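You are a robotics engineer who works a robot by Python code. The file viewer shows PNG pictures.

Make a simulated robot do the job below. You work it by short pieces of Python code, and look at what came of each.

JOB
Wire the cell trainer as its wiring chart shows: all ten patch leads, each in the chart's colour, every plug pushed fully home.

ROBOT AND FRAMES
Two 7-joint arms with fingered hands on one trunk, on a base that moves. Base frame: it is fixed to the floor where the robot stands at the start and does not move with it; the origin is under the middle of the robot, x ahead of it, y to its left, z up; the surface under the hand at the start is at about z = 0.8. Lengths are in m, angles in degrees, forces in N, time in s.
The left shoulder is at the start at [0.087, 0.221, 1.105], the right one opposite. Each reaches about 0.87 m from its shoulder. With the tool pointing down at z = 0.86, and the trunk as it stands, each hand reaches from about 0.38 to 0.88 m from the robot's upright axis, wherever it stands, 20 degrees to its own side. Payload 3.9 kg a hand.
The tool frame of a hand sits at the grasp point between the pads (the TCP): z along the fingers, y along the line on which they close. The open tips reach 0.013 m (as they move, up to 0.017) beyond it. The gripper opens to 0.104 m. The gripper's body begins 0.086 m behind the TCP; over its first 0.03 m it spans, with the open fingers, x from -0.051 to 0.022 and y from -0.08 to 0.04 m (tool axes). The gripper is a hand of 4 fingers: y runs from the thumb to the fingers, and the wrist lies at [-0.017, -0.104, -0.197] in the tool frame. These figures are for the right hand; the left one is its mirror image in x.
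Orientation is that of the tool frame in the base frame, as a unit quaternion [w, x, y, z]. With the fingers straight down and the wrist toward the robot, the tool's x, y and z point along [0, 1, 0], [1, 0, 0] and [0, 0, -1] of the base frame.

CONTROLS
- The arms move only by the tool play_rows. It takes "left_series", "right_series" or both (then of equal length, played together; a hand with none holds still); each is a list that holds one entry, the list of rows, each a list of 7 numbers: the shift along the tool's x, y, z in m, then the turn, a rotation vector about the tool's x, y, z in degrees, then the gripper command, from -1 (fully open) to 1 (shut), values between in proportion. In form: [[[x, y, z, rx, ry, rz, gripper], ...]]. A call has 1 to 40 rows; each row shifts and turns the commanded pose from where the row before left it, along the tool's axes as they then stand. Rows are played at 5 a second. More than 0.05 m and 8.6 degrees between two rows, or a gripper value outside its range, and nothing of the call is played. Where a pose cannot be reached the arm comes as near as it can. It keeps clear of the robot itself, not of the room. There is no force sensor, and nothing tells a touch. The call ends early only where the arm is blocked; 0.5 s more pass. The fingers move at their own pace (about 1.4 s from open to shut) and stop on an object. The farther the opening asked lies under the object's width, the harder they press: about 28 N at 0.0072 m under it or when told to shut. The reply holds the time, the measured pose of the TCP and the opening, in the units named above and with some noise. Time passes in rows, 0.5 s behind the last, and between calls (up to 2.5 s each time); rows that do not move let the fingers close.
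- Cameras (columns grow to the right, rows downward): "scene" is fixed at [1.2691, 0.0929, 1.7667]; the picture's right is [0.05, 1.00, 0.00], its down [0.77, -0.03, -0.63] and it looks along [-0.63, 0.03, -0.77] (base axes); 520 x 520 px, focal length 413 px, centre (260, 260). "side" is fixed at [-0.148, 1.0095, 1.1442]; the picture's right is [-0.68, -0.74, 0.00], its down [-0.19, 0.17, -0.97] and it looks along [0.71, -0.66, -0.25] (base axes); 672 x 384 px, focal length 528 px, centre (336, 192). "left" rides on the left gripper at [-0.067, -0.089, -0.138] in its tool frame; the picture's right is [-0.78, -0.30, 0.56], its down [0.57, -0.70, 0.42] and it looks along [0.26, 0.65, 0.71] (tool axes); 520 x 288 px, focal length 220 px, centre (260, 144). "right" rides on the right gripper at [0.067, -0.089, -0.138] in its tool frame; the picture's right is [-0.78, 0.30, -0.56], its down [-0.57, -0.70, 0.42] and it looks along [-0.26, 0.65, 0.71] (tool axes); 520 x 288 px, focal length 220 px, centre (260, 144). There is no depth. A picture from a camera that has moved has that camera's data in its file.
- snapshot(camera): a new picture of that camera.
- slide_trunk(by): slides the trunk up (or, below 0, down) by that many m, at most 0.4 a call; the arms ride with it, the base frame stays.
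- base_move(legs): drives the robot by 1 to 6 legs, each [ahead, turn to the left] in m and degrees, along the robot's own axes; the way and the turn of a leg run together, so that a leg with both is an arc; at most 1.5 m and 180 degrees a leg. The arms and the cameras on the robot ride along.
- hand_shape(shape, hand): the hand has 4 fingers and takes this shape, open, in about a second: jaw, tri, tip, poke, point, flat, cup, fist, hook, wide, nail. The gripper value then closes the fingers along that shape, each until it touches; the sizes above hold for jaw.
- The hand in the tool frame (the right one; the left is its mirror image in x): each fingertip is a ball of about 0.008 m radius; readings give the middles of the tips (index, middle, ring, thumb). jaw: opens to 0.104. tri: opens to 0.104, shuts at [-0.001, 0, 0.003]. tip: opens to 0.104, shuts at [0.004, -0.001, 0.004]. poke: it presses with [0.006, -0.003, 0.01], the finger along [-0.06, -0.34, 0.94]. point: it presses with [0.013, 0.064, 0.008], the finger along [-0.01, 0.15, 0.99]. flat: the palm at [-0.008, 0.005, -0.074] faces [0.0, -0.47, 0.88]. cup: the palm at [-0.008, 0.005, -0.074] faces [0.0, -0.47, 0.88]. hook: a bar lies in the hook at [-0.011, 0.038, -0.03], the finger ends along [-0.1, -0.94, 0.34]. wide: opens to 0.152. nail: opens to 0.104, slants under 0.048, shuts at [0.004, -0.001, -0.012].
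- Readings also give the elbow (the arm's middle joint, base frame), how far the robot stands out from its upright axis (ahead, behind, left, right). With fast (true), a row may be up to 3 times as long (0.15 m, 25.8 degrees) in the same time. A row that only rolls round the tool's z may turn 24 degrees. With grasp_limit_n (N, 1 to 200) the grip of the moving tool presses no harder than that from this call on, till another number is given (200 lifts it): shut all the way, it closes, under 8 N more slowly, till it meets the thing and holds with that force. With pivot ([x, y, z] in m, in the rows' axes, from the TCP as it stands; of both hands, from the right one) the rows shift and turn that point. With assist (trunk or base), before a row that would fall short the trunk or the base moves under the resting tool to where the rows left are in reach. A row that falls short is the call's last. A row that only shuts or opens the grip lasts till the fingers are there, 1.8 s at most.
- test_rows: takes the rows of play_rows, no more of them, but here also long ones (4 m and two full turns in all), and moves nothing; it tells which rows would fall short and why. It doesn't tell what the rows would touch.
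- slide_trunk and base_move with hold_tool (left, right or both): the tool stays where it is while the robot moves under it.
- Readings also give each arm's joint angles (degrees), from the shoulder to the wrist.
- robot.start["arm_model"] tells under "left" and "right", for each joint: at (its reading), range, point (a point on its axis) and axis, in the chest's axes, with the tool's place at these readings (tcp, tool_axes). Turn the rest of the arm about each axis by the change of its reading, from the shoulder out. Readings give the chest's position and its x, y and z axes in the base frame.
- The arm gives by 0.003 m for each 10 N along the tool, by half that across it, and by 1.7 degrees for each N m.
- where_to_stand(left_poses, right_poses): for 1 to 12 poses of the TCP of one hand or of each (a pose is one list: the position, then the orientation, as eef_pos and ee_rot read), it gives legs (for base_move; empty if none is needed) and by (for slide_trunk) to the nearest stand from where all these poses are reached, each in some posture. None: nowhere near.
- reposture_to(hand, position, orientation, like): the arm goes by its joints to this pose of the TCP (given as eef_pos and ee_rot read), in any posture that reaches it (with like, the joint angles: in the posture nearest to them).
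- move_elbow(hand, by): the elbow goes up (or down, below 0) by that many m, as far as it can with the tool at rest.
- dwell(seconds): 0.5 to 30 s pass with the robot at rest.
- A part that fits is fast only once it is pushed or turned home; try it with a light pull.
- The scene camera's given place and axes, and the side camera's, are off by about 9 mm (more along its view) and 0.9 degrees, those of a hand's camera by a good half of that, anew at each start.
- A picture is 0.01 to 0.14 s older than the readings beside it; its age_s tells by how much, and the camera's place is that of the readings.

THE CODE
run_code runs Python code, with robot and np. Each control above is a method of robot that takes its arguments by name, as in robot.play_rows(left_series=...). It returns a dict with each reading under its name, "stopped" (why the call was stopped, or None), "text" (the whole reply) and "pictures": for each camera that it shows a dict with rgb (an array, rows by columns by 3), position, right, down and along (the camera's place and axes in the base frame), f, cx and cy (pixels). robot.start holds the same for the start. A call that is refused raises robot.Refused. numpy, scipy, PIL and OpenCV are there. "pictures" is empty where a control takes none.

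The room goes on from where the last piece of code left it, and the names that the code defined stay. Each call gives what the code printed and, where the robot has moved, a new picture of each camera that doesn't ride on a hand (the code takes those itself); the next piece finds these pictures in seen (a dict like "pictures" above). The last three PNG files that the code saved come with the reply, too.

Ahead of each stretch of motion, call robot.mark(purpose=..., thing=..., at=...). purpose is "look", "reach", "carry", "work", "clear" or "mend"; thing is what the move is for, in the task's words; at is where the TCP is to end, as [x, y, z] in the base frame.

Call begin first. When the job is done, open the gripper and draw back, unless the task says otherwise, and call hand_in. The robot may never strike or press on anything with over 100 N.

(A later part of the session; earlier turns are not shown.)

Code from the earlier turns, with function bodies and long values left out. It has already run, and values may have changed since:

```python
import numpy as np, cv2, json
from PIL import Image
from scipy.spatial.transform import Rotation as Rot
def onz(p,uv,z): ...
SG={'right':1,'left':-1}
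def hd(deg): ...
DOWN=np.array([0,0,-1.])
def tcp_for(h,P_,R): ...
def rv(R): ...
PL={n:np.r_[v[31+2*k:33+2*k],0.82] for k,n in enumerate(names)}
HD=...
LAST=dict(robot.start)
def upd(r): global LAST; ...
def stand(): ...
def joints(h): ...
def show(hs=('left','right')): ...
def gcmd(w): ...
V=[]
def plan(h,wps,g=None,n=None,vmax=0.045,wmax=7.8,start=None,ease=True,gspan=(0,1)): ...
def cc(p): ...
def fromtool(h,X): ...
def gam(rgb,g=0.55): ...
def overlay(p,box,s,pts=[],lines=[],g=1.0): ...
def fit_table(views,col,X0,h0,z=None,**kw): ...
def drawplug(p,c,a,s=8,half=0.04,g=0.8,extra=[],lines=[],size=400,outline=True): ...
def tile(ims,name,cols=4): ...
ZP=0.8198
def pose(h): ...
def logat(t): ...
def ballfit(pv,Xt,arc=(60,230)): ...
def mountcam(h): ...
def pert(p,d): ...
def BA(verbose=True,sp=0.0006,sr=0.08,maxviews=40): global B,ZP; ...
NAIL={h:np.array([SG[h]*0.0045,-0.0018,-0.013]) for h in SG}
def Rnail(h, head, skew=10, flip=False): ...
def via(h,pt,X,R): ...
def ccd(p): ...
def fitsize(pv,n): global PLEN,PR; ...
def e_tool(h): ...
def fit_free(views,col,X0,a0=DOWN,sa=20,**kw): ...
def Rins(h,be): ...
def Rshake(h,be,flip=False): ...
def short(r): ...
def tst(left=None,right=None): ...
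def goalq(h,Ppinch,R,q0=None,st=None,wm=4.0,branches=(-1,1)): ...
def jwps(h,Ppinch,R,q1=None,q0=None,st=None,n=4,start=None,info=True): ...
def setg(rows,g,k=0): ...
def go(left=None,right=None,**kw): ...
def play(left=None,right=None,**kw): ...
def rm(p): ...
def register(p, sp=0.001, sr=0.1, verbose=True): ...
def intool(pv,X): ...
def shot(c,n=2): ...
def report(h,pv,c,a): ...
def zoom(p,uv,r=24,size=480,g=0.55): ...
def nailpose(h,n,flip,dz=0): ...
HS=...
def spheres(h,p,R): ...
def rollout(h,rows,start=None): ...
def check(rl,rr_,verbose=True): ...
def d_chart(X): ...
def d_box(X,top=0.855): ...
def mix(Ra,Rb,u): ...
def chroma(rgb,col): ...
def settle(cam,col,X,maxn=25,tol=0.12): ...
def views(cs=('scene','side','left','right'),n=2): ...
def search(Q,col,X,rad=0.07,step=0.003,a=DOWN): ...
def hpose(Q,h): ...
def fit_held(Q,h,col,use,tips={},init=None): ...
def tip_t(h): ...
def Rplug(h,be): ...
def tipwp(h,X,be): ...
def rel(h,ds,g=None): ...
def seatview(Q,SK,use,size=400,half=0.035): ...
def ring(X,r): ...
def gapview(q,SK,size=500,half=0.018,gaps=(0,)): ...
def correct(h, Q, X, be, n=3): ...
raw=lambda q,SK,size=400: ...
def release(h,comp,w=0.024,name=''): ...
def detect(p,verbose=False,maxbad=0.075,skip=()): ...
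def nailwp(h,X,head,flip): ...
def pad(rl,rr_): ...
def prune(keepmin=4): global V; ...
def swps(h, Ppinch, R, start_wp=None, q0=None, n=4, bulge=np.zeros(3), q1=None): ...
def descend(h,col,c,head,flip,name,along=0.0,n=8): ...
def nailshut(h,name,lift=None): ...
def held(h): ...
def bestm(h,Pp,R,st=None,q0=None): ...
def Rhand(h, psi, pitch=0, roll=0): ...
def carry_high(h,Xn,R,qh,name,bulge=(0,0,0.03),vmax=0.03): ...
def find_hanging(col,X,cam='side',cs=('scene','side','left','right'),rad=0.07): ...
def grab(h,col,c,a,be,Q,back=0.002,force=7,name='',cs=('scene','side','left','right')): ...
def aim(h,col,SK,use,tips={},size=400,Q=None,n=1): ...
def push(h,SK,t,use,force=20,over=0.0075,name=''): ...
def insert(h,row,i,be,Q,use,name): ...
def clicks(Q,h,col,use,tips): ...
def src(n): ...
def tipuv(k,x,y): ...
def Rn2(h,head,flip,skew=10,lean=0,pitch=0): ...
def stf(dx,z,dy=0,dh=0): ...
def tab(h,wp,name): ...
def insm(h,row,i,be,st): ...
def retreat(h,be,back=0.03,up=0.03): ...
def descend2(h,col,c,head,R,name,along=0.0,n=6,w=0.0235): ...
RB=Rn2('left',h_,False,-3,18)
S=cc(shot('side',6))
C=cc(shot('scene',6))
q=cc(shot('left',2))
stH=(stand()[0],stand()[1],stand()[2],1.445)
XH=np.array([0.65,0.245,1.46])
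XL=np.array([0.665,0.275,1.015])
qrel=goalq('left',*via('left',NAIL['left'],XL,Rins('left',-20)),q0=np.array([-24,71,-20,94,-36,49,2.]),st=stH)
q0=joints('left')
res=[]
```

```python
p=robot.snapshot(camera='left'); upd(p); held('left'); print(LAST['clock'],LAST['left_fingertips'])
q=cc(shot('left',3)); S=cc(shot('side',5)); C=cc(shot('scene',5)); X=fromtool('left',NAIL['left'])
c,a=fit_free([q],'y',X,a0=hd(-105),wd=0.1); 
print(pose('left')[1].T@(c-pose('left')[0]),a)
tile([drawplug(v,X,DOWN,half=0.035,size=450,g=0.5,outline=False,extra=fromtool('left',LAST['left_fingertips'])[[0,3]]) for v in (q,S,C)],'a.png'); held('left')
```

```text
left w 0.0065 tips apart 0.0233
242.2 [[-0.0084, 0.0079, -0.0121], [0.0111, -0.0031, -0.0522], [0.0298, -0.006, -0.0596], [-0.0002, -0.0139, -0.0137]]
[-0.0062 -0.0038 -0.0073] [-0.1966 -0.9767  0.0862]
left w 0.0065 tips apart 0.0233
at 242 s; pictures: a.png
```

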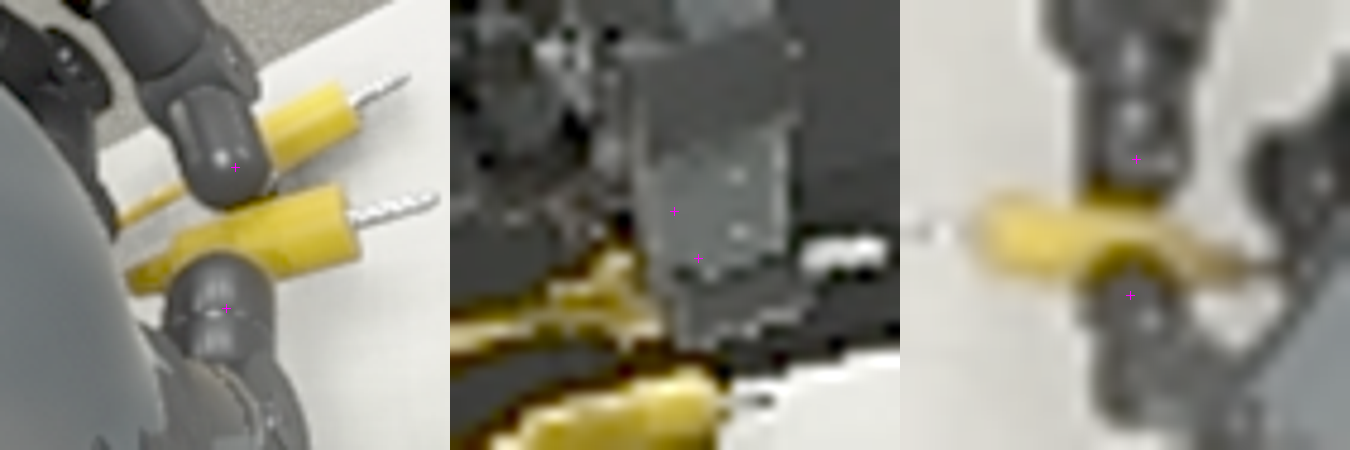

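```python
X=fromtool('left',NAIL['left']); R0=pose('left')[1]
W=[via('left',NAIL['left'],[0.81,0.555,0.95],mix(R0,Rhand('left',-15,5,-15),1.0))]
rows=plan('left',W,vmax=0.018); check(rows,None)
robot.mark(purpose='carry',thing='yellow lead',at=tcp_for('left',*W[-1]).tolist())
r=go(left=rows); ok=held('left')
if ok:
    W=[via('left',NAIL['left'],[0.795,0.565,1.08],Rhand('left',-30,15,-15)),via('left',NAIL['left'],[0.78,0.56,1.225],Rhand('left',-50,30,-15))]
    rows=plan('left',W,vmax=0.025); check(rows,None)
    robot.mark(purpose='carry',thing='yellow lead',at=tcp_for('left',*W[-1]).tolist())
    r=go(left=rows); held('left'); show()
```

```text
rows 8 hand-hand min 0.319 env min 0.024 tcp dist 0.466..0.470 end 0.470
left w 0.0065 tips apart 0.0233
rows 13 hand-hand min 0.359 env min 0.093 tcp dist 0.469..0.514 end 0.514
left w 0.0003 tips apart 0.0138
t 247.2 stand [0.1463 0.1718 5.5778 1.3003]
left pinch [0.79   0.5538 1.2074] a [-0.538 -0.749 -0.387] n [ 0.628 -0.049 -0.777] w 0.0003 q [ 68.  66. -73.  41. -13.  78. 101.]
right pinch [0.5362 0.182  0.9696] a [-0.002 -0.    -1.   ] n [ 0.904  0.427 -0.002] w 0.0247 q [ 38.  75. -89. 135. -20. -15.   9.]
at 247 s; pictures: scene, side
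```

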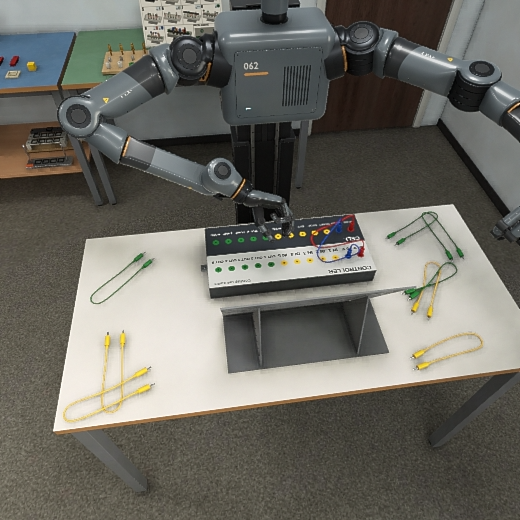

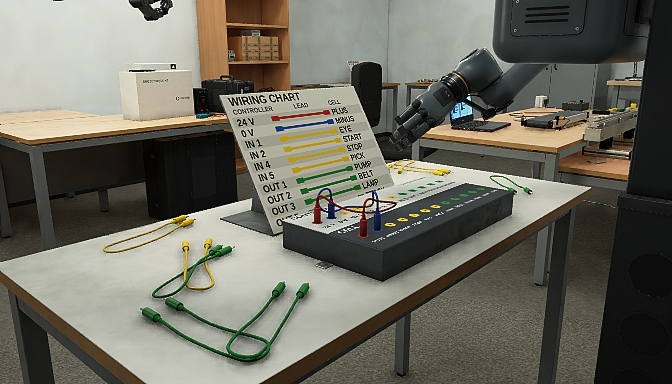

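```python
S=cc(shot('side',8)); C=cc(shot('scene',8))
ims=[]
for n,uv in [('yB1',(419,353.5)),('yB2',(424,366.5))]:
    c,h_=fit_table([C],'y',onz(C,uv,ZP),-65); c,h_=fit_table([S,C],'y',c,h_); print(n,c,h_); PL[n]=c; HD[n]=h_
    ims+=[drawplug(v,c,hd(h_),half=0.06,size=400,g=0.7) for v in (C,S)]
tile(ims,'a.png')
d=PL['yB2']-PL['yB1']; print('along',d@hd(HD['yB1']),'across',d@hd(HD['yB1']+90))
```

```text
yB1 [0.8119 0.5292 0.807 ] -63.62296734393532
yB2 [0.8445 0.5299 0.807 ] -71.88833559470899
along 0.013888211712194174 across 0.029562507691467246
at 247 s; pictures: a.png
```

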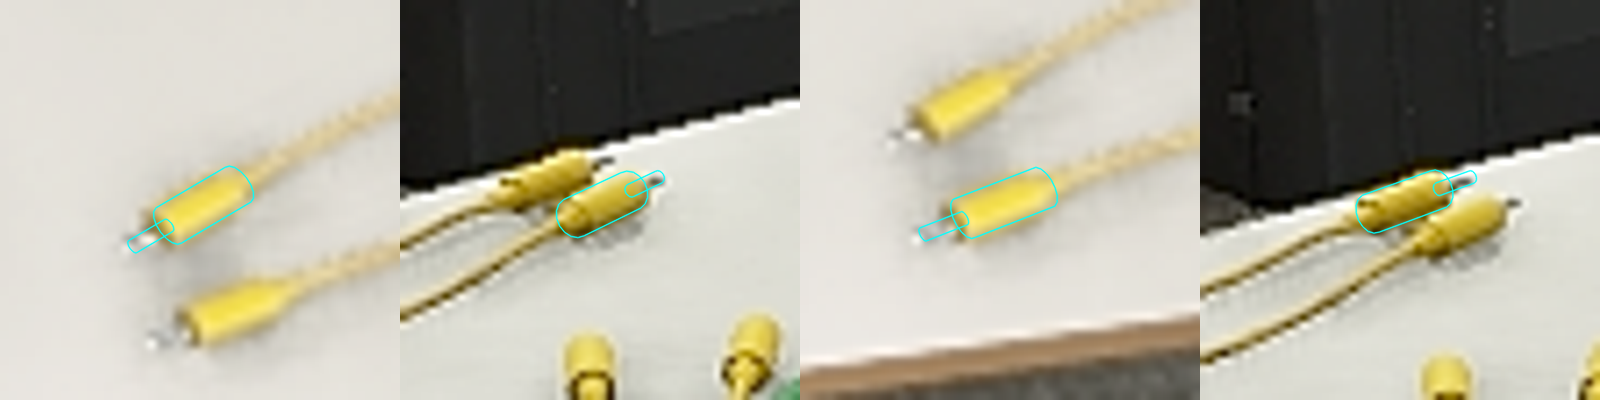

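```python
L=cc(shot('left',6)); ims=[]
for n in ['yB1','yB2']:
    c,a=fit_free([S,C],'y',PL[n],a0=hd(HD[n]),wd=0.15); print(n,c,a)
    ims+=[drawplug(v,c,a,half=0.04,size=400,g=0.7) for v in (C,S,L)]
tile(ims,'a.png',3); Image.fromarray(gam(L['rgb'],0.8)).resize((1040,576),Image.BICUBIC).save('b.png')
```

```text
yB1 [0.8118 0.5292 0.8074] [ 0.4432 -0.8962  0.0212]
yB2 [0.8445 0.5298 0.8061] [ 0.306  -0.9519 -0.0191]
at 247 s; pictures: a.png, b.png
```

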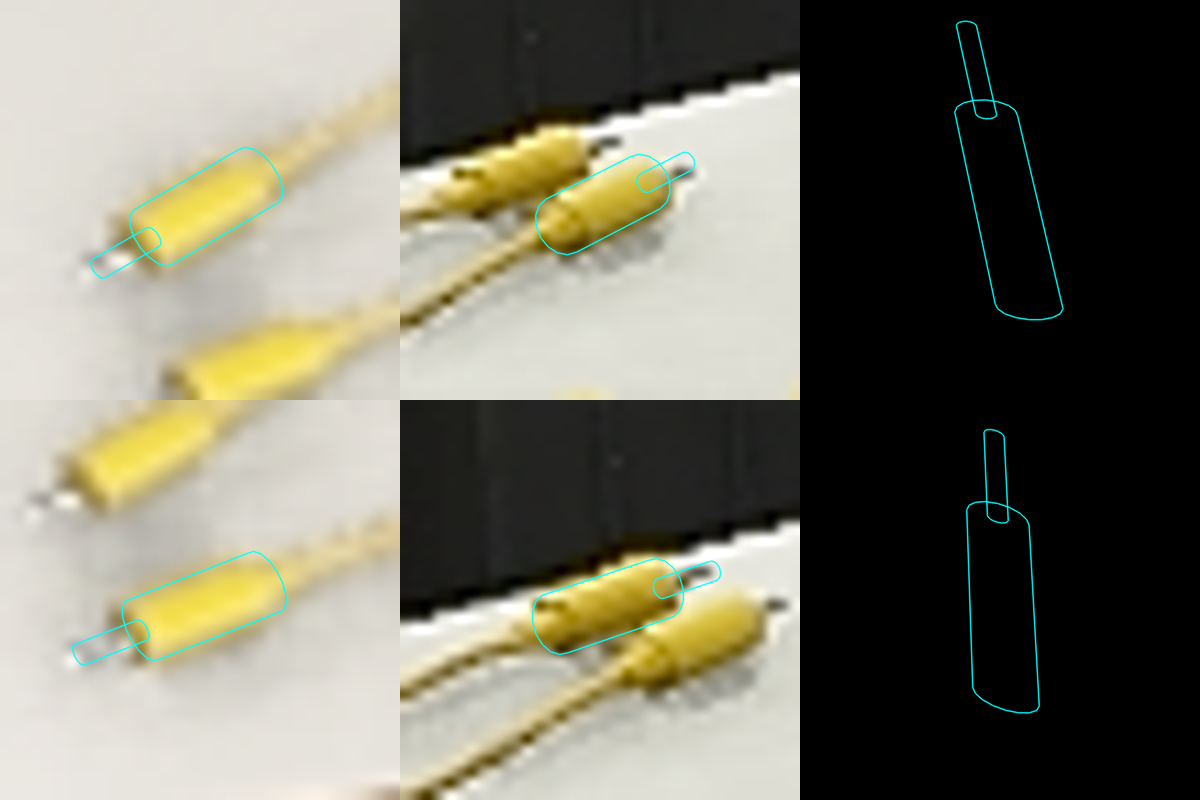

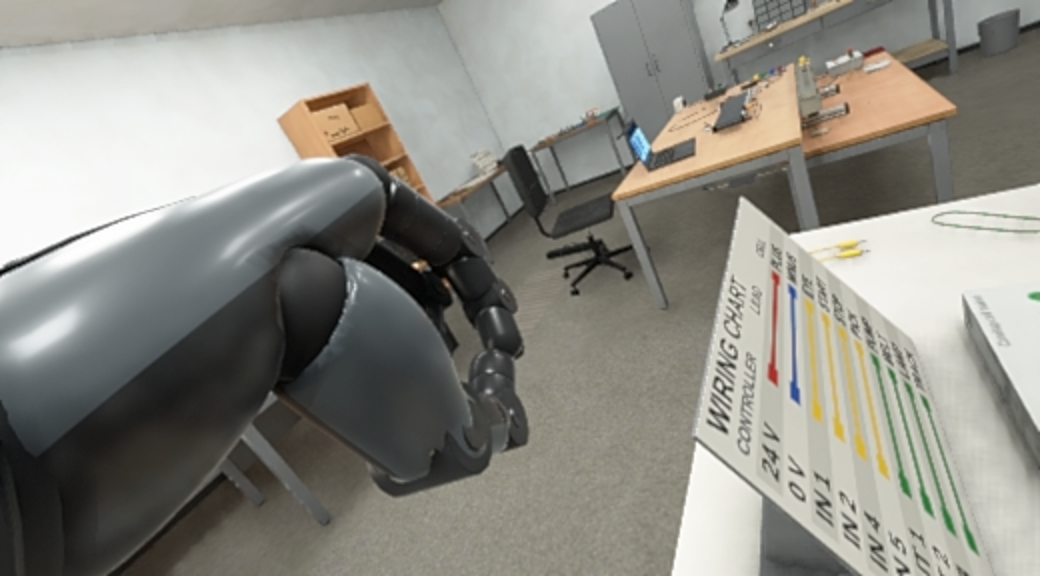

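```python
def Rn3(h,head,flip,skew=10,lean=0):
    # lean about the thumb-index line, so both nails stay level; >0 lifts the index side
    R=Rnail(h,head,skew=skew,flip=flip); ax=np.array([SG[h]*0.008,0.0245,0.0]); ax/=np.linalg.norm(ax)
    return R@Rot.from_rotvec(ax*np.radians(lean)*SG[h]).as_matrix()
def clr(h,wp):
    X=spheres(h,tcp_for(h,*wp),wp[1]); cl=d_chart(X)-HS[:,3]; return cl.min().round(3),int(cl.argmin())
G=PL['yB1']-hd(HD['yB1'])*0.003
for skew in (0,10,18):
  for lean in (0,8,15,22):
    R=Rn3('left',HD['yB1'],False,skew,lean); wp=via('left',NAIL['left'],G,R)
    print(skew,lean,R[:,2].round(2),clr('left',wp),bestm('left',*wp))
for G2,hh in (([0.785,0.555,0.807],-70),([0.78,0.56,0.807],-80),([0.77,0.54,0.807],-80)):
    wp=nailwp('left',np.array(G2),hh,False); print(G2,hh,clr('left',wp))
```

```text
0 0 [ 0.  0. -1.] (np.float64(0.004), 7) ([52, 41, -88, 57, 33, -36, 88], 42)
0 8 [ 0.02 -0.14 -0.99] (np.float64(0.015), 8) ([53, 43, -92, 57, 40, -27, 89], 42)
0 15 [ 0.04 -0.26 -0.97] (np.float64(0.016), 8) ([53, 44, -92, 56, 48, -21, 85], 41)
0 22 [ 0.05 -0.37 -0.93] (np.float64(0.025), 8) ([53, 45, -92, 55, 63, -15, 75], 40)
10 0 [ 0.  0. -1.] (np.float64(-0.014), 7) ([52, 39, -88, 56, 33, -43, 96], 41)
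10 8 [ 0.04 -0.13 -0.99] (np.float64(0.012), 7) ([52, 42, -88, 57, 36, -36, 98], 42)
10 15 [ 0.08 -0.25 -0.97] (np.float64(0.021), 8) ([51, 44, -88, 58, 38, -28, 99], 43)
10 22 [ 0.12 -0.36 -0.93] (np.float64(0.023), 8) ([52, 45, -92, 57, 43, -20, 102], 42)
18 0 [ 0.  0. -1.] (np.float64(-0.028), 7) ([51, 36, -84, 53, 32, -50, 100], 38)
18 8 [ 0.06 -0.12 -0.99] (np.float64(-0.003), 7) ([50, 40, -84, 57, 34, -42, 103], 42)
18 15 [ 0.11 -0.23 -0.97] (np.float64(0.019), 7) ([51, 43, -88, 59, 35, -34, 109], 44)
18 22 [ 0.17 -0.34 -0.93] (np.float64(0.025), 8) ([50, 45, -88, 59, 35, -26, 113], 44)
[0.785, 0.555, 0.807] -70 (np.float64(0.007), 8)
[0.78, 0.56, 0.807] -80 (np.float64(0.002), 8)
[0.77, 0.54, 0.807] -80 (np.float64(-0.02), 8)
at 247 s; pictures: none, as the robot has not moved
```

```python
RB=Rn3('left',HD['yB1'],False,16,16); G=PL['yB1']-hd(HD['yB1'])*0.005
W=[via('left',NAIL['left'],[0.795,0.57,1.03],mix(pose('left')[1],RB,0.6)),via('left',NAIL['left'],G+[0,0.01,0.04],RB)]
rows=plan('left',W,vmax=0.04,g=gcmd(0.028)); check(rows,None)
robot.mark(purpose='mend',thing='yellow plug that slipped out',at=tcp_for('left',*W[-1]).tolist())
r=go(left=rows); show(['left'])
q=cc(shot('left',3)); c,h_=fit_table([q],'y',PL['yB1'],HD['yB1']); c2,h2=fit_table([q],'y',PL['yB2'],HD['yB2']); print(c,h_,c2,h2)
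c3,a3=fit_free([q,S,C],'y',c,a0=hd(h_),wd=0.1); print(c3,a3)
tile([drawplug(q,c,hd(h_),half=0.05,size=450,g=0.6),np.array(Image.fromarray(gam(q['rgb'],0.7)).resize((812,450)))],'a.png')
```

```text
rows 14 hand-hand min 0.300 env min 0.006 tcp dist 0.471..0.511 end 0.479
t 250.5 stand [0.1456 0.171  5.5835 1.3028]
left pinch [0.808  0.5448 0.8304] a [ 0.564 -0.694 -0.448] n [-0.354  0.287 -0.89 ] w 0.0267 q [  80.   44. -142.   67.   33.  -14.  154.]
[0.8127 0.5256 0.807 ] -64.77203054350336 [0.8455 0.5266 0.807 ] -71.95179930134199
[0.8126 0.5257 0.8072] [ 0.4245 -0.9054  0.0097]
at 250 s; pictures: scene, side, a.png
```

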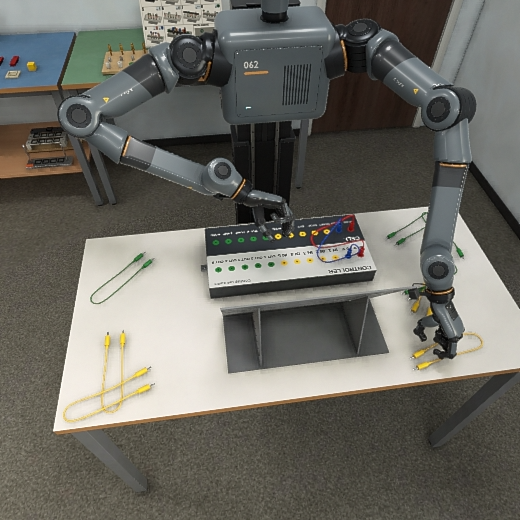

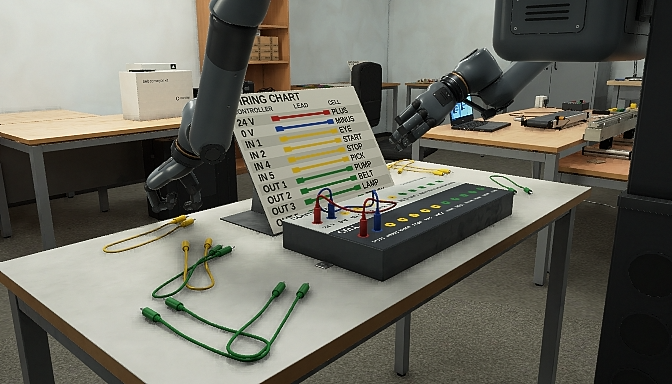

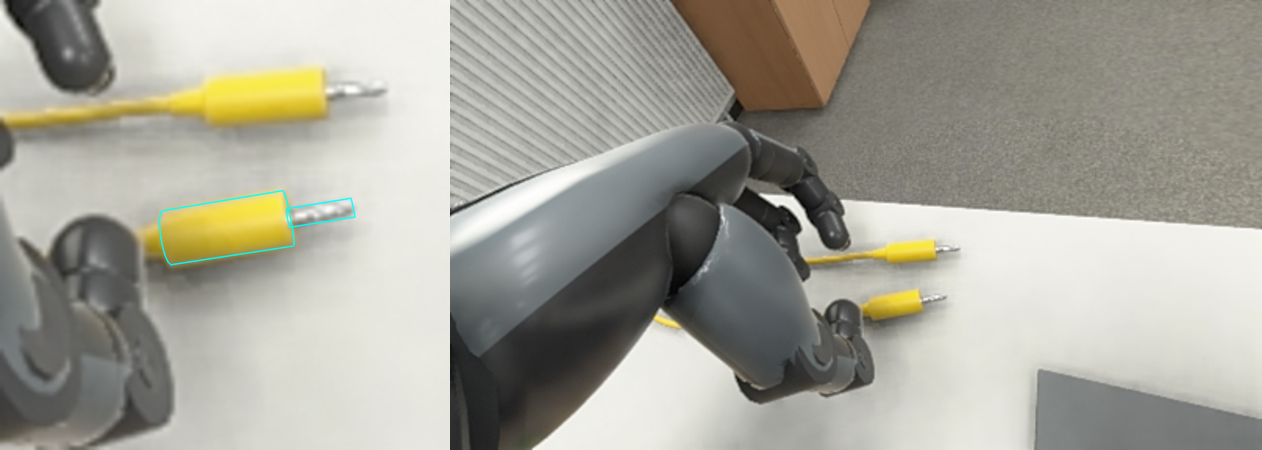

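```python
ZN=0.807
RB=Rn3('left',h_,False,16,16)
im,e=descend2('left','y',c,h_,RB,'yellow plug',along=-0.005,w=0.0195)
print(np.degrees(rv(RB.T@pose('left')[1])),joints('left'))
tile([im],'a.png')
```

```text
rows 6 hand-hand min 0.290 env min -0.027 tcp dist 0.473..0.482 end 0.482
w 0.0203 [[-0.0094, 0.0149, -0.0129], [0.0007, -0.0186, -0.0133]] tip z [0.8103 0.8105] nail z 0.8103 err tool [ 0.8 -4.3  0.1] head 0.4
[-0.6435 -0.3416 -0.1928] [  71.    40.7 -131.2   58.9   36.4  -16.5  142.5]
at 252 s; pictures: scene, side, a.png
```

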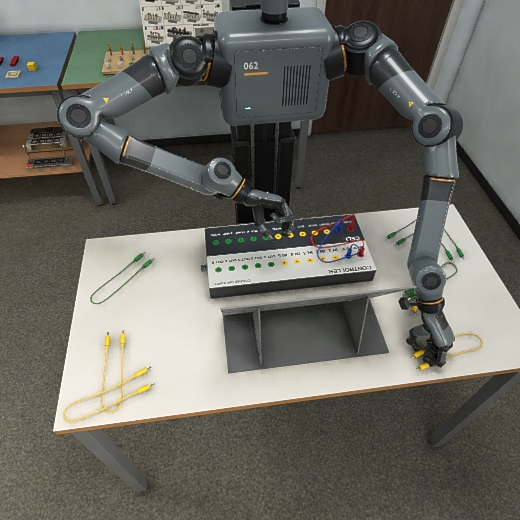

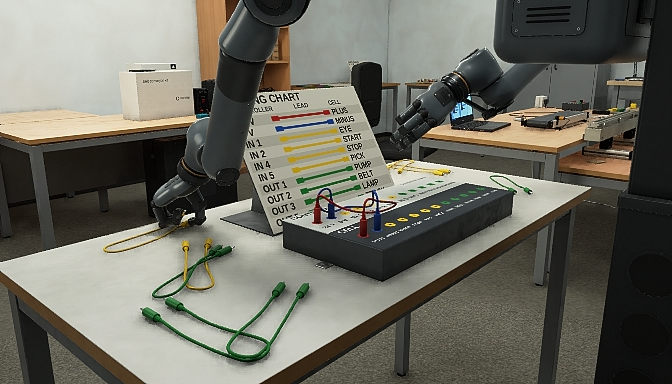

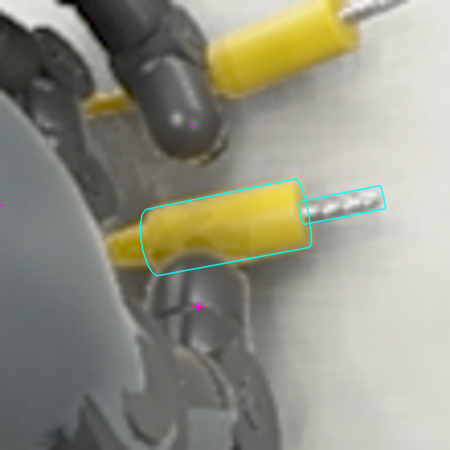

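```python
def look(h,size=450):
    q=cc(shot(h,2)); X=fromtool(h,NAIL[h]); ft=fromtool(h,LAST[h+'_fingertips']); held(h); print(np.array(LAST[h+'_fingertips'])[[0,3]].tolist(),'z',ft[[0,3],2])
    return drawplug(q,X,DOWN,half=0.035,size=size,g=0.5,outline=False)
robot.mark(purpose='carry',thing='yellow plug',at=(pose('left')[0]+[0,0,0.04]).tolist())
r=play(left=[[0,0,0,0,0,0,1.0]]*3,grasp_limit_n=5)
im=look('left'); print(np.degrees(rv(RB.T@pose('left')[1]))); tile([im],'a.png')
```

```text
left w 0.0075 tips apart 0.0236
[[-0.0083, 0.009, -0.0118], [-0.0006, -0.0133, -0.0127]] z [0.8093 0.8098]
[-0.7337  0.0029 -0.0222]
at 254 s; pictures: scene, side, a.png
```

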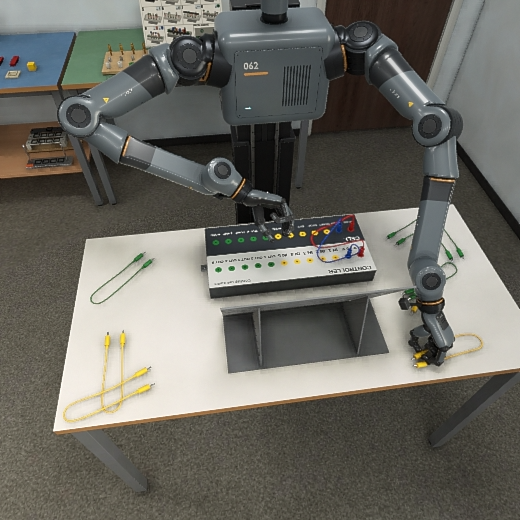

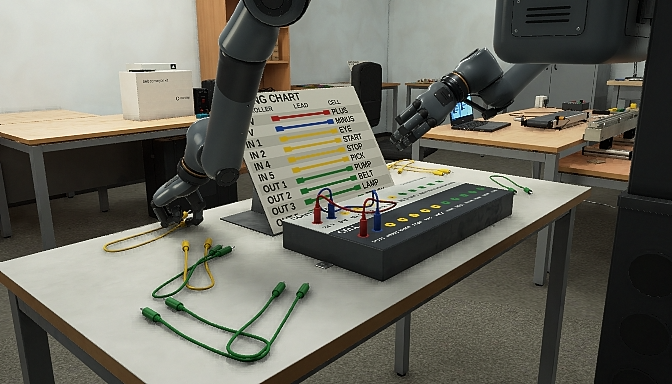

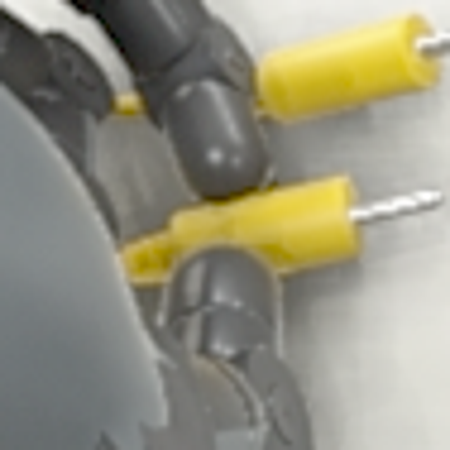

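```python
robot.mark(purpose='mend',thing='seat the yellow plug in the nails',at=(pose('left')[0]+[-0.022,0.002,-0.004]).tolist())
rows=rel('left',[[-0.002,0,0.0022],[-0.01,0.001,0],[-0.01,0.001,0],[0,0,-0.002],[0,0,-0.002]]); check(rows,None)
r=go(left=rows)
im=look('left'); print(np.degrees(rv(RB.T@pose('left')[1]))); tile([im],'a.png')
```

```text
rows 5 hand-hand min 0.282 env min -0.025 tcp dist 0.474..0.483 end 0.475
left w 0.0074 tips apart 0.0225
[[-0.0083, 0.009, -0.0118], [-0.0009, -0.0121, -0.0144]] z [0.8093 0.8116]
[-0.2182  0.0352  0.0395]
at 255 s; pictures: scene, side, a.png
```

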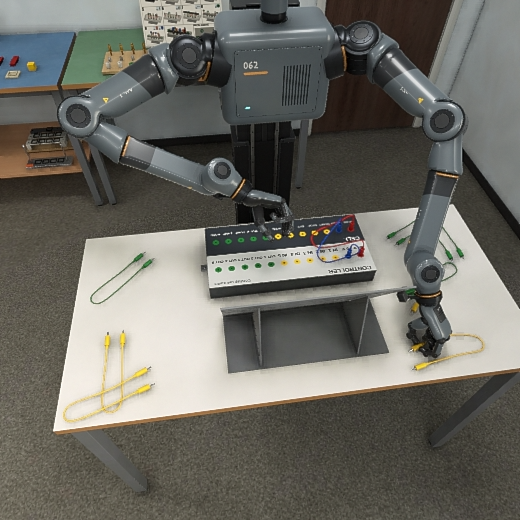

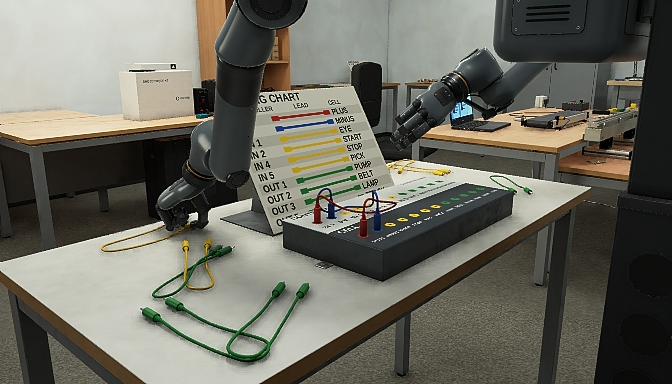

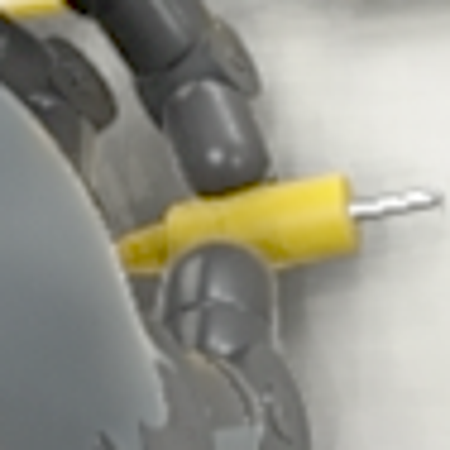

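```python
C=cc(shot('scene',6)); print(fromtool('left',NAIL['left']))
pts=[]
for G2 in ([0.785,0.57],[0.785,0.585],[0.80,0.57],[0.775,0.59],[0.785,0.60]):
    G2=np.r_[G2,0.807]; pts.append(G2)
    print(G2,[(hh,clr('left',nailwp('left',G2,hh,False))[0],bestm('left',*nailwp('left',G2,hh,False))[1]) for hh in (-60,-70,-80,-90)])
Image.fromarray(overlay(C,(390,270,510,390),8,pts=pts)).save('a.png')
```

```text
[0.7903 0.5319 0.8103]
[0.785 0.57  0.807] [(-60, np.float64(0.024), 27), (-70, np.float64(0.014), 27), (-80, np.float64(0.012), 27), (-90, np.float64(0.02), 27)]
[0.785 0.585 0.807] [(-60, np.float64(0.032), 27), (-70, np.float64(0.025), 27), (-80, np.float64(0.026), 27), (-90, np.float64(0.035), 27)]
[0.8   0.57  0.807] [(-60, np.float64(0.019), 27), (-70, np.float64(0.025), 27), (-80, np.float64(0.02), 27), (-90, np.float64(0.023), 27)]
[0.775 0.59  0.807] [(-60, np.float64(0.028), 27), (-70, np.float64(0.024), 27), (-80, np.float64(0.029), 27), (-90, np.float64(0.04), 27)]
[0.785 0.6   0.807] [(-60, np.float64(0.041), 27), (-70, np.float64(0.037), 27), (-80, np.float64(0.04), 27), (-90, np.float64(0.05), 27)]
at 255 s; pictures: a.png
```

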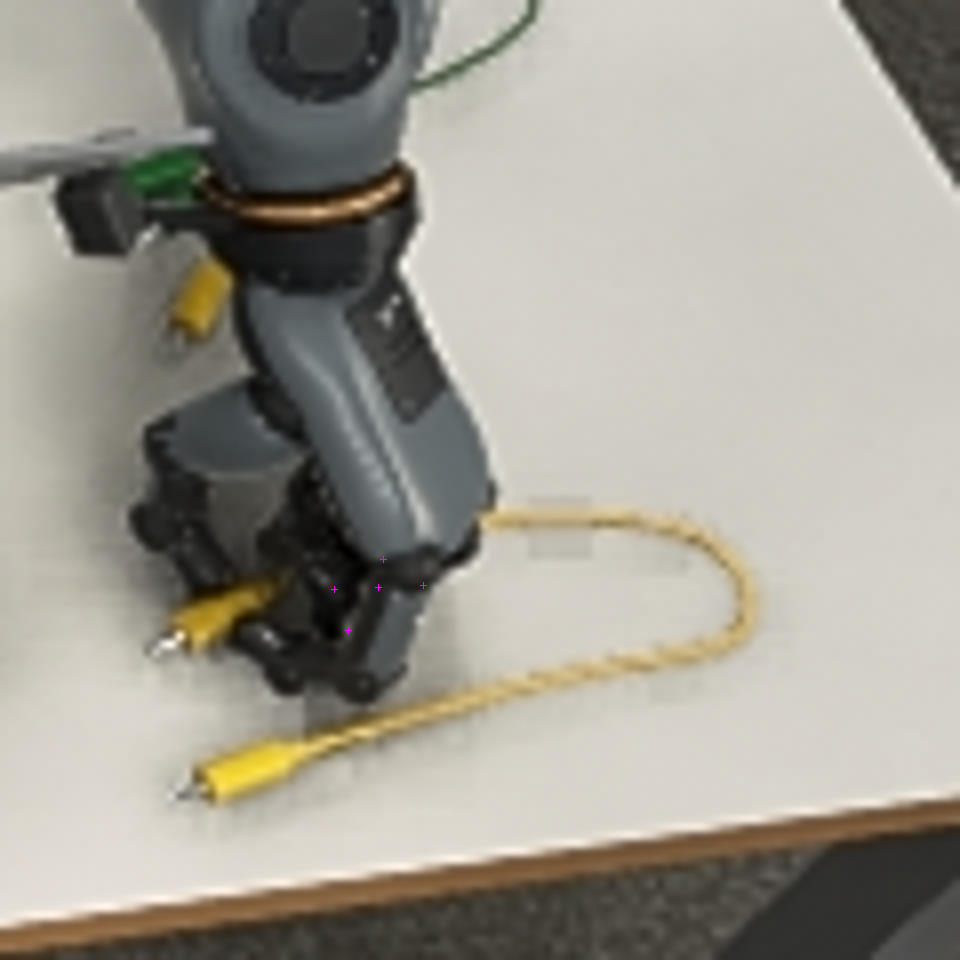

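```python
def chartmin(h,rows): return min((d_chart(spheres(h,p,R))-HS[:,3]).min() for p,R in rollout(h,rows)).round(3)
X=fromtool('left',NAIL['left']); R1=Rnail('left',-66,skew=14); G=np.array([0.779,0.576,0.8115])
W=[via('left',NAIL['left'],X+[-0.002,0.012,0.003],mix(pose('left')[1],R1,0.15)),via('left',NAIL['left'],G,R1)]
rows=plan('left',W,vmax=0.012,wmax=4); print(len(rows),chartmin('left',rows))
robot.mark(purpose='mend',thing='seat the yellow plug in the nails',at=tcp_for('left',*W[-1]).tolist())
r=go(left=rows); im=look('left'); print(fromtool('left',NAIL['left']),np.degrees(rv(R1.T@pose('left')[1]))); tile([im],'a.png')
```

```text
7 0.007
left w 0.0073 tips apart 0.0234
[[-0.0083, 0.009, -0.0118], [-0.0003, -0.0128, -0.0144]] z [0.8084 0.811 ]
[0.779  0.5755 0.8096] [ 0.149  -0.1431  0.2209]
at 257 s; pictures: scene, side, a.png
```

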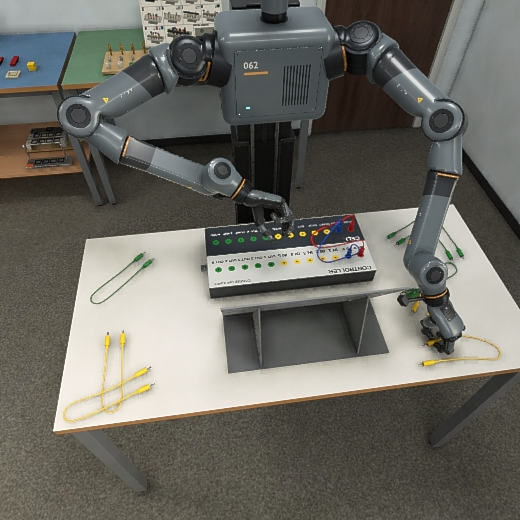

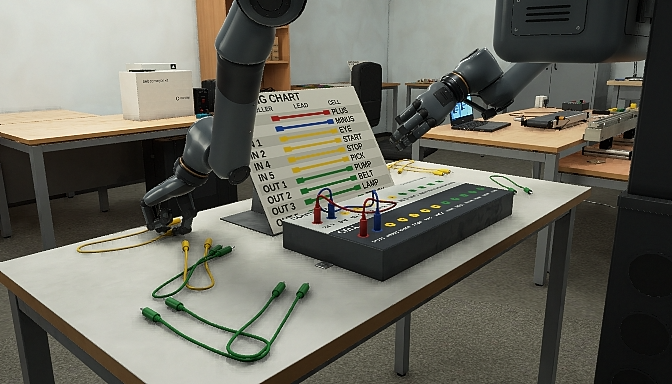

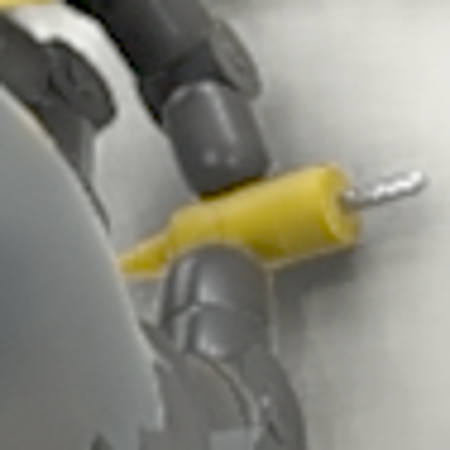

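```python
z0=pose('left')[0]; Ra=pose('left')[1]
r=go(left=[[0,0,0,0,0,0,gcmd(0.021)]]+rel('left',[[0,0,-0.002]],gcmd(0.021)))
im=look('left'); print((pose('left')[0]-z0)*1000,np.degrees(rv(Ra.T@pose('left')[1])))
q=cc(V[-1]); S=cc(shot('side',4)); C=cc(shot('scene',4)); X=fromtool('left',NAIL['left'])
c2,h2=fit_table([q],'y',X+hd(-66)*0.005,-66,z=X[2]-0.002,wd=0.15); print(pose('left')[1].T@(c2-X)*1000,h2)
tile([im,drawplug(q,c2,hd(h2),half=0.035,size=450,g=0.5),drawplug(S,X,DOWN,half=0.06,size=450,g=0.5,outline=False)],'a.png')
```

```text
left w 0.024 tips apart 0.0364
[[-0.0084, 0.016, -0.014], [-0.0012, -0.0197, -0.0151]] z [0.8078 0.8091]
[ 0.8902  1.2785 -2.717 ] [ 0.0755 -0.0002  0.018 ]
[-9.4297 -5.2493  2.0442] -85.99445882445403
at 259 s; pictures: scene, side, a.png
```

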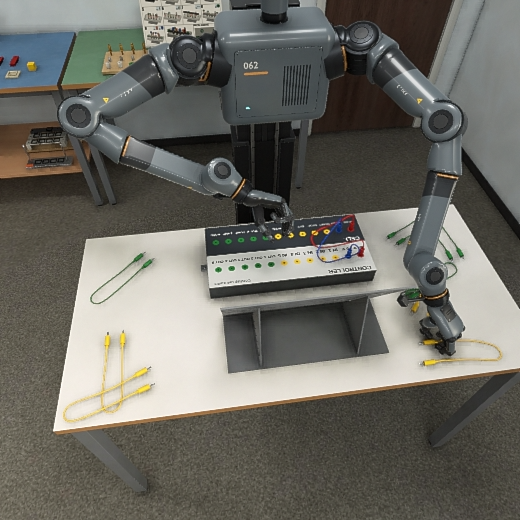

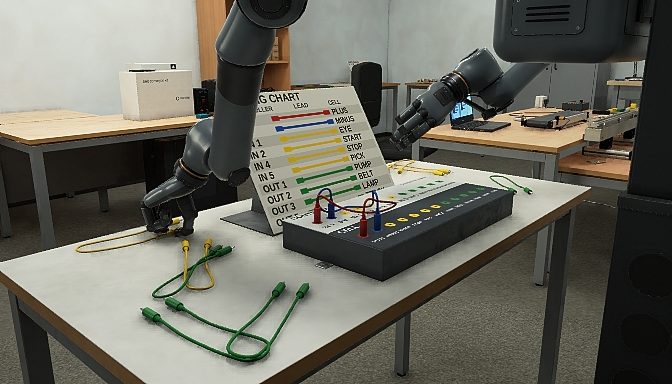

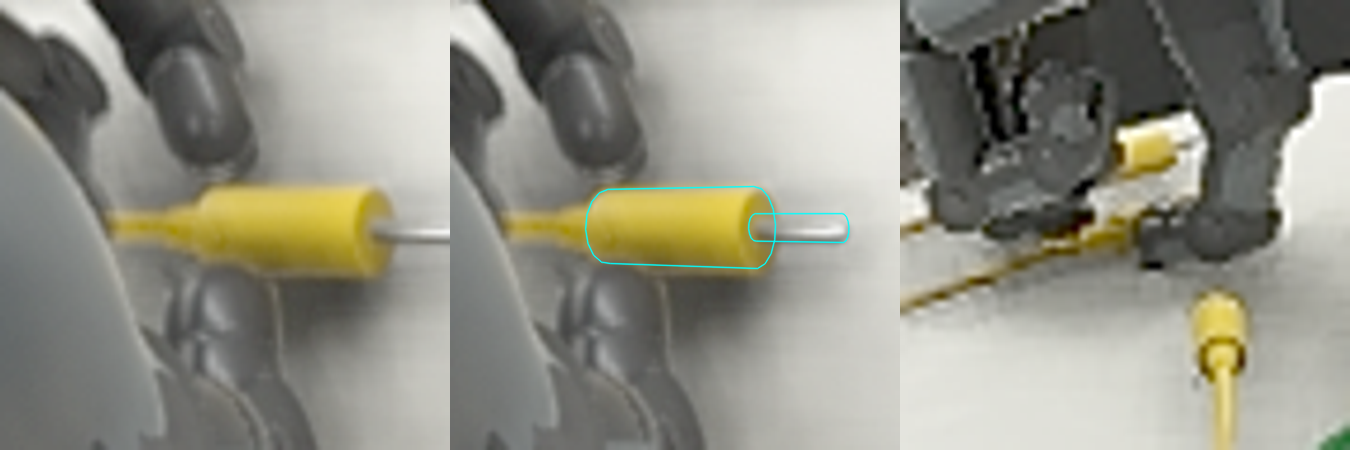

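```python
q=cc(shot('left',4)); C=cc(shot('scene',6)); S=cc(shot('side',6))
c3,a3=fit_free([q,C],'y',c2,a0=hd(h2),wd=0.1); p_,R_=pose('left'); print(c3,a3,R_.T@(c3-p_),R_.T@a3)
c4,a4=fit_free([q],'y',c2,a0=hd(h2),wd=0.1); print(c4,a4)
ft=fromtool('left',LAST['left_fingertips'])[[0,3]]
tile([drawplug(v,c3,a3,half=0.04,size=500,g=0.5,extra=ft) for v in (q,C,S)],'a.png')
```

```text
[0.7812 0.5647 0.8071] [ 0.0787 -0.9951 -0.0606] [-0.0148 -0.0082 -0.0131] [-0.8347 -0.5469  0.0648]
[0.7805 0.5632 0.8095] [ 0.0997 -0.9869 -0.1272]
at 259 s; pictures: a.png
```

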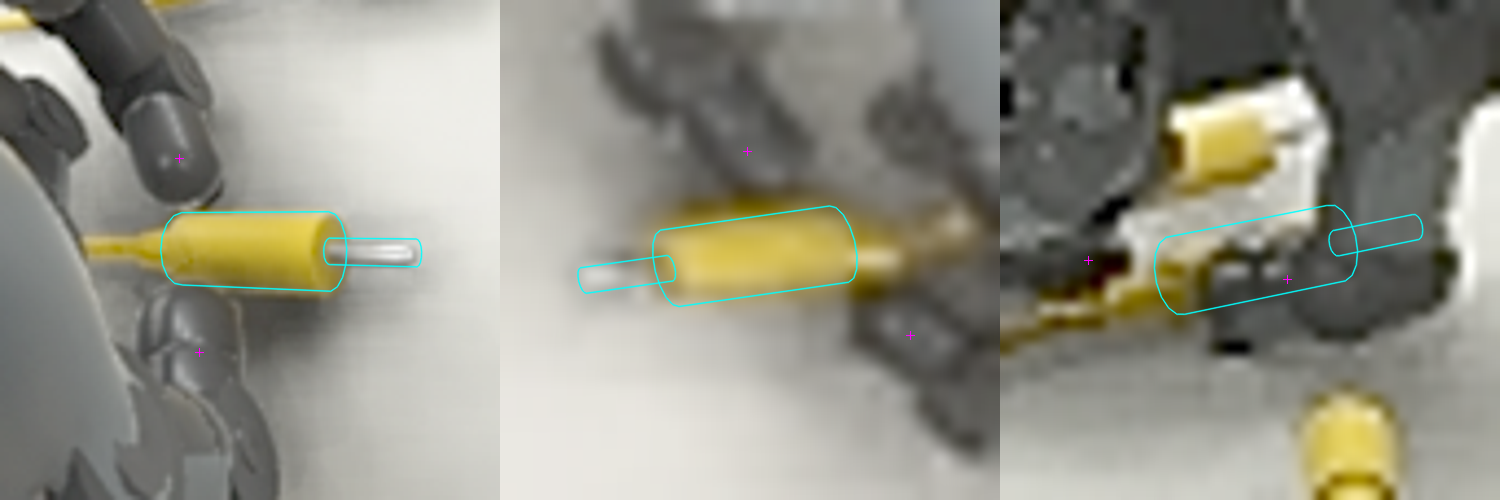

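```python
X=fromtool('left',NAIL['left']); hh=np.degrees(np.arctan2(a3[1],a3[0])); R1=Rnail('left',hh,skew=15); G=c3-hd(hh)*0.002; G[2]=X[2]
W=[via('left',NAIL['left'],(X+G)/2+[0,0,0.003],mix(pose('left')[1],R1,0.5)),via('left',NAIL['left'],G+[0,0,0.003],R1),via('left',NAIL['left'],G,R1)]
rows=plan('left',W,n=5,ease=False); print(chartmin('left',rows),X,G)
robot.mark(purpose='mend',thing='seat the yellow plug in the nails',at=tcp_for('left',*W[-1]).tolist())
r=go(left=rows); im0=look('left')
r=play(left=[[0,0,0,0,0,0,1.0]]*3,grasp_limit_n=5)
im=look('left'); print(np.degrees(rv(R1.T@pose('left')[1]))); tile([im0,im],'a.png')
```

```text
0.007 [0.7799 0.5768 0.8069] [0.781  0.5667 0.8069]
left w 0.0209 tips apart 0.0351
[[-0.0085, 0.0168, -0.0131], [-0.0011, -0.0175, -0.0141]] z [0.8078 0.8088]
left w 0.0134 tips apart 0.0261
[[-0.0072, 0.0114, -0.0139], [-0.0011, -0.0139, -0.0152]] z [0.8082 0.8095]
[-0.1253  0.1099 -0.2627]
at 262 s; pictures: scene, side, a.png
```

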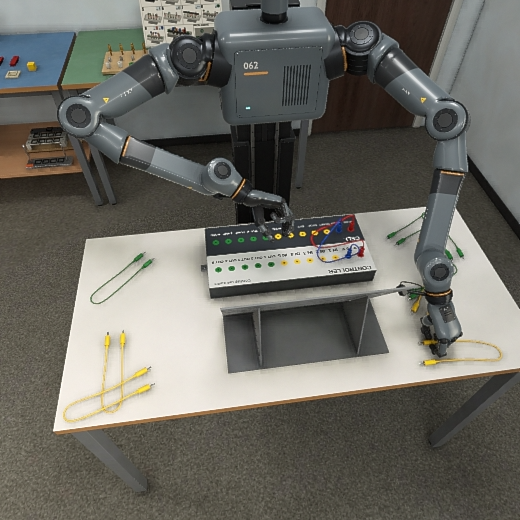

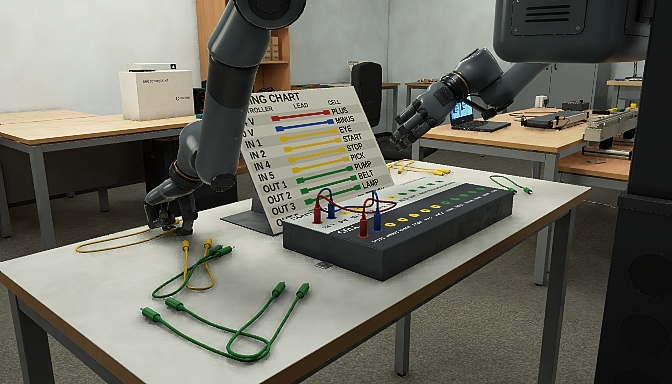

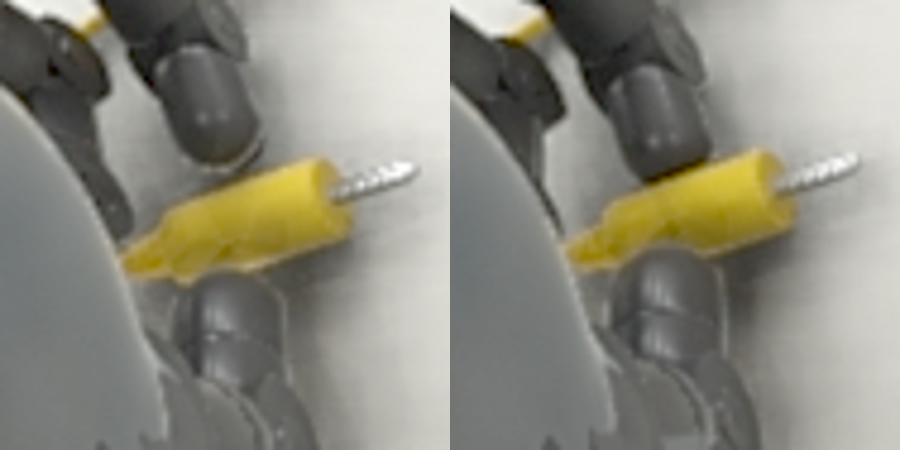

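```python
robot.mark(purpose='carry',thing='yellow lead',at=(pose('left')[0]+[0,0,0.03]).tolist())
r=go(left=rel('left',[[0,0,0.0015],[0,0,0.0015],[0,0,0.003],[0,0.001,0.006],[0,0.002,0.008],[0,0.003,0.01]]))
im=look('left'); q=cc(V[-1]); C=cc(shot('scene',4)); X=fromtool('left',NAIL['left'])
c3,a3=fit_free([q,C],'y',X,a0=hd(-85),wd=0.1); p_,R_=pose('left'); print(R_.T@(c3-p_),R_.T@a3)
tile([im,drawplug(C,c3,a3,half=0.035,size=450,g=0.5)],'a.png')
```

```text
left w 0.0085 tips apart 0.0239
[[-0.0085, 0.0101, -0.0123], [-0.0011, -0.0126, -0.0134]] z [0.8338 0.8349]
[-0.0086 -0.0023 -0.0119] [-0.9418 -0.3362 -0.0028]
at 263 s; pictures: scene, side, a.png
```

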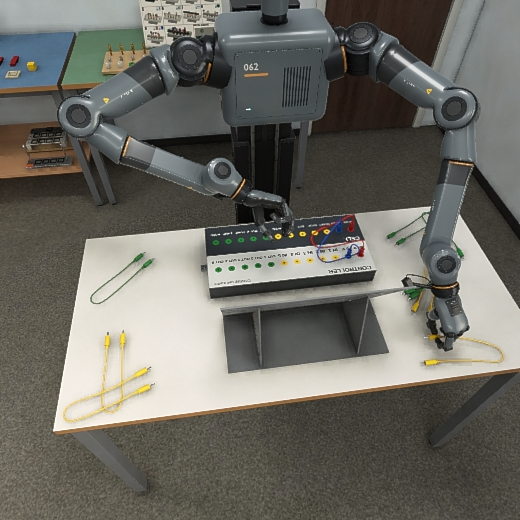

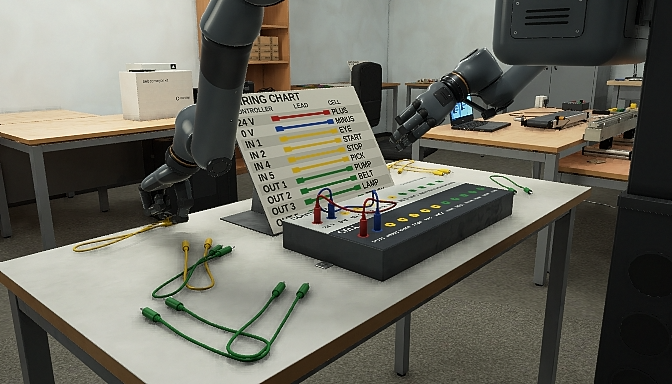

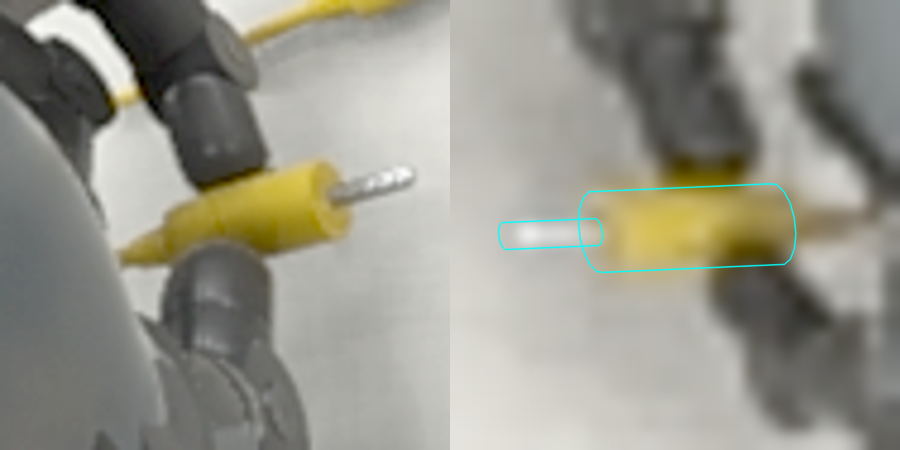

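```python
print(joints('left'))
W=[via('left',NAIL['left'],[0.785,0.59,0.95],Rhand('left',0,0,0)),via('left',NAIL['left'],[0.785,0.59,1.08],Rhand('left',-25,10,0)),via('left',NAIL['left'],[0.775,0.57,1.225],Rhand('left',-50,25,0))]
rows=plan('left',W,vmax=0.022,wmax=5); print(len(rows),chartmin('left',rows))
robot.mark(purpose='carry',thing='yellow lead',at=tcp_for('left',*W[-1]).tolist())
r=go(left=rows); ok=held('left'); show(['left'])
if ok: upd(robot.slide_trunk(by=0.145)); held('left'); show()
```

```text
[  70.8   53.1 -123.9   70.3   28.   -20.5  113.5]
20 0.014
left w 0.008 tips apart 0.0247
t 267.8 stand [0.1466 0.1706 5.5778 1.2991]
left pinch [0.7866 0.5678 1.2125] a [-0.383 -0.696 -0.608] n [ 0.717  0.191 -0.67 ] w 0.008 q [  97.   81. -121.   68.   10.   56.   83.]
left w 0.0002 tips apart 0.0129
t 271.0 stand [0.147  0.1719 5.5778 1.4457]
left pinch [0.7883 0.5672 1.3549] a [-0.386 -0.697 -0.605] n [ 0.714  0.188 -0.674] w 0.0002 q [  96.   81. -120.   68.   10.   56.   83.]
right pinch [0.5369 0.182  1.1158] a [-0.002  0.001 -1.   ] n [ 0.904  0.427 -0.002] w 0.0247 q [ 38.  75. -89. 135. -20. -15.   8.]
at 271 s; pictures: scene, side
```

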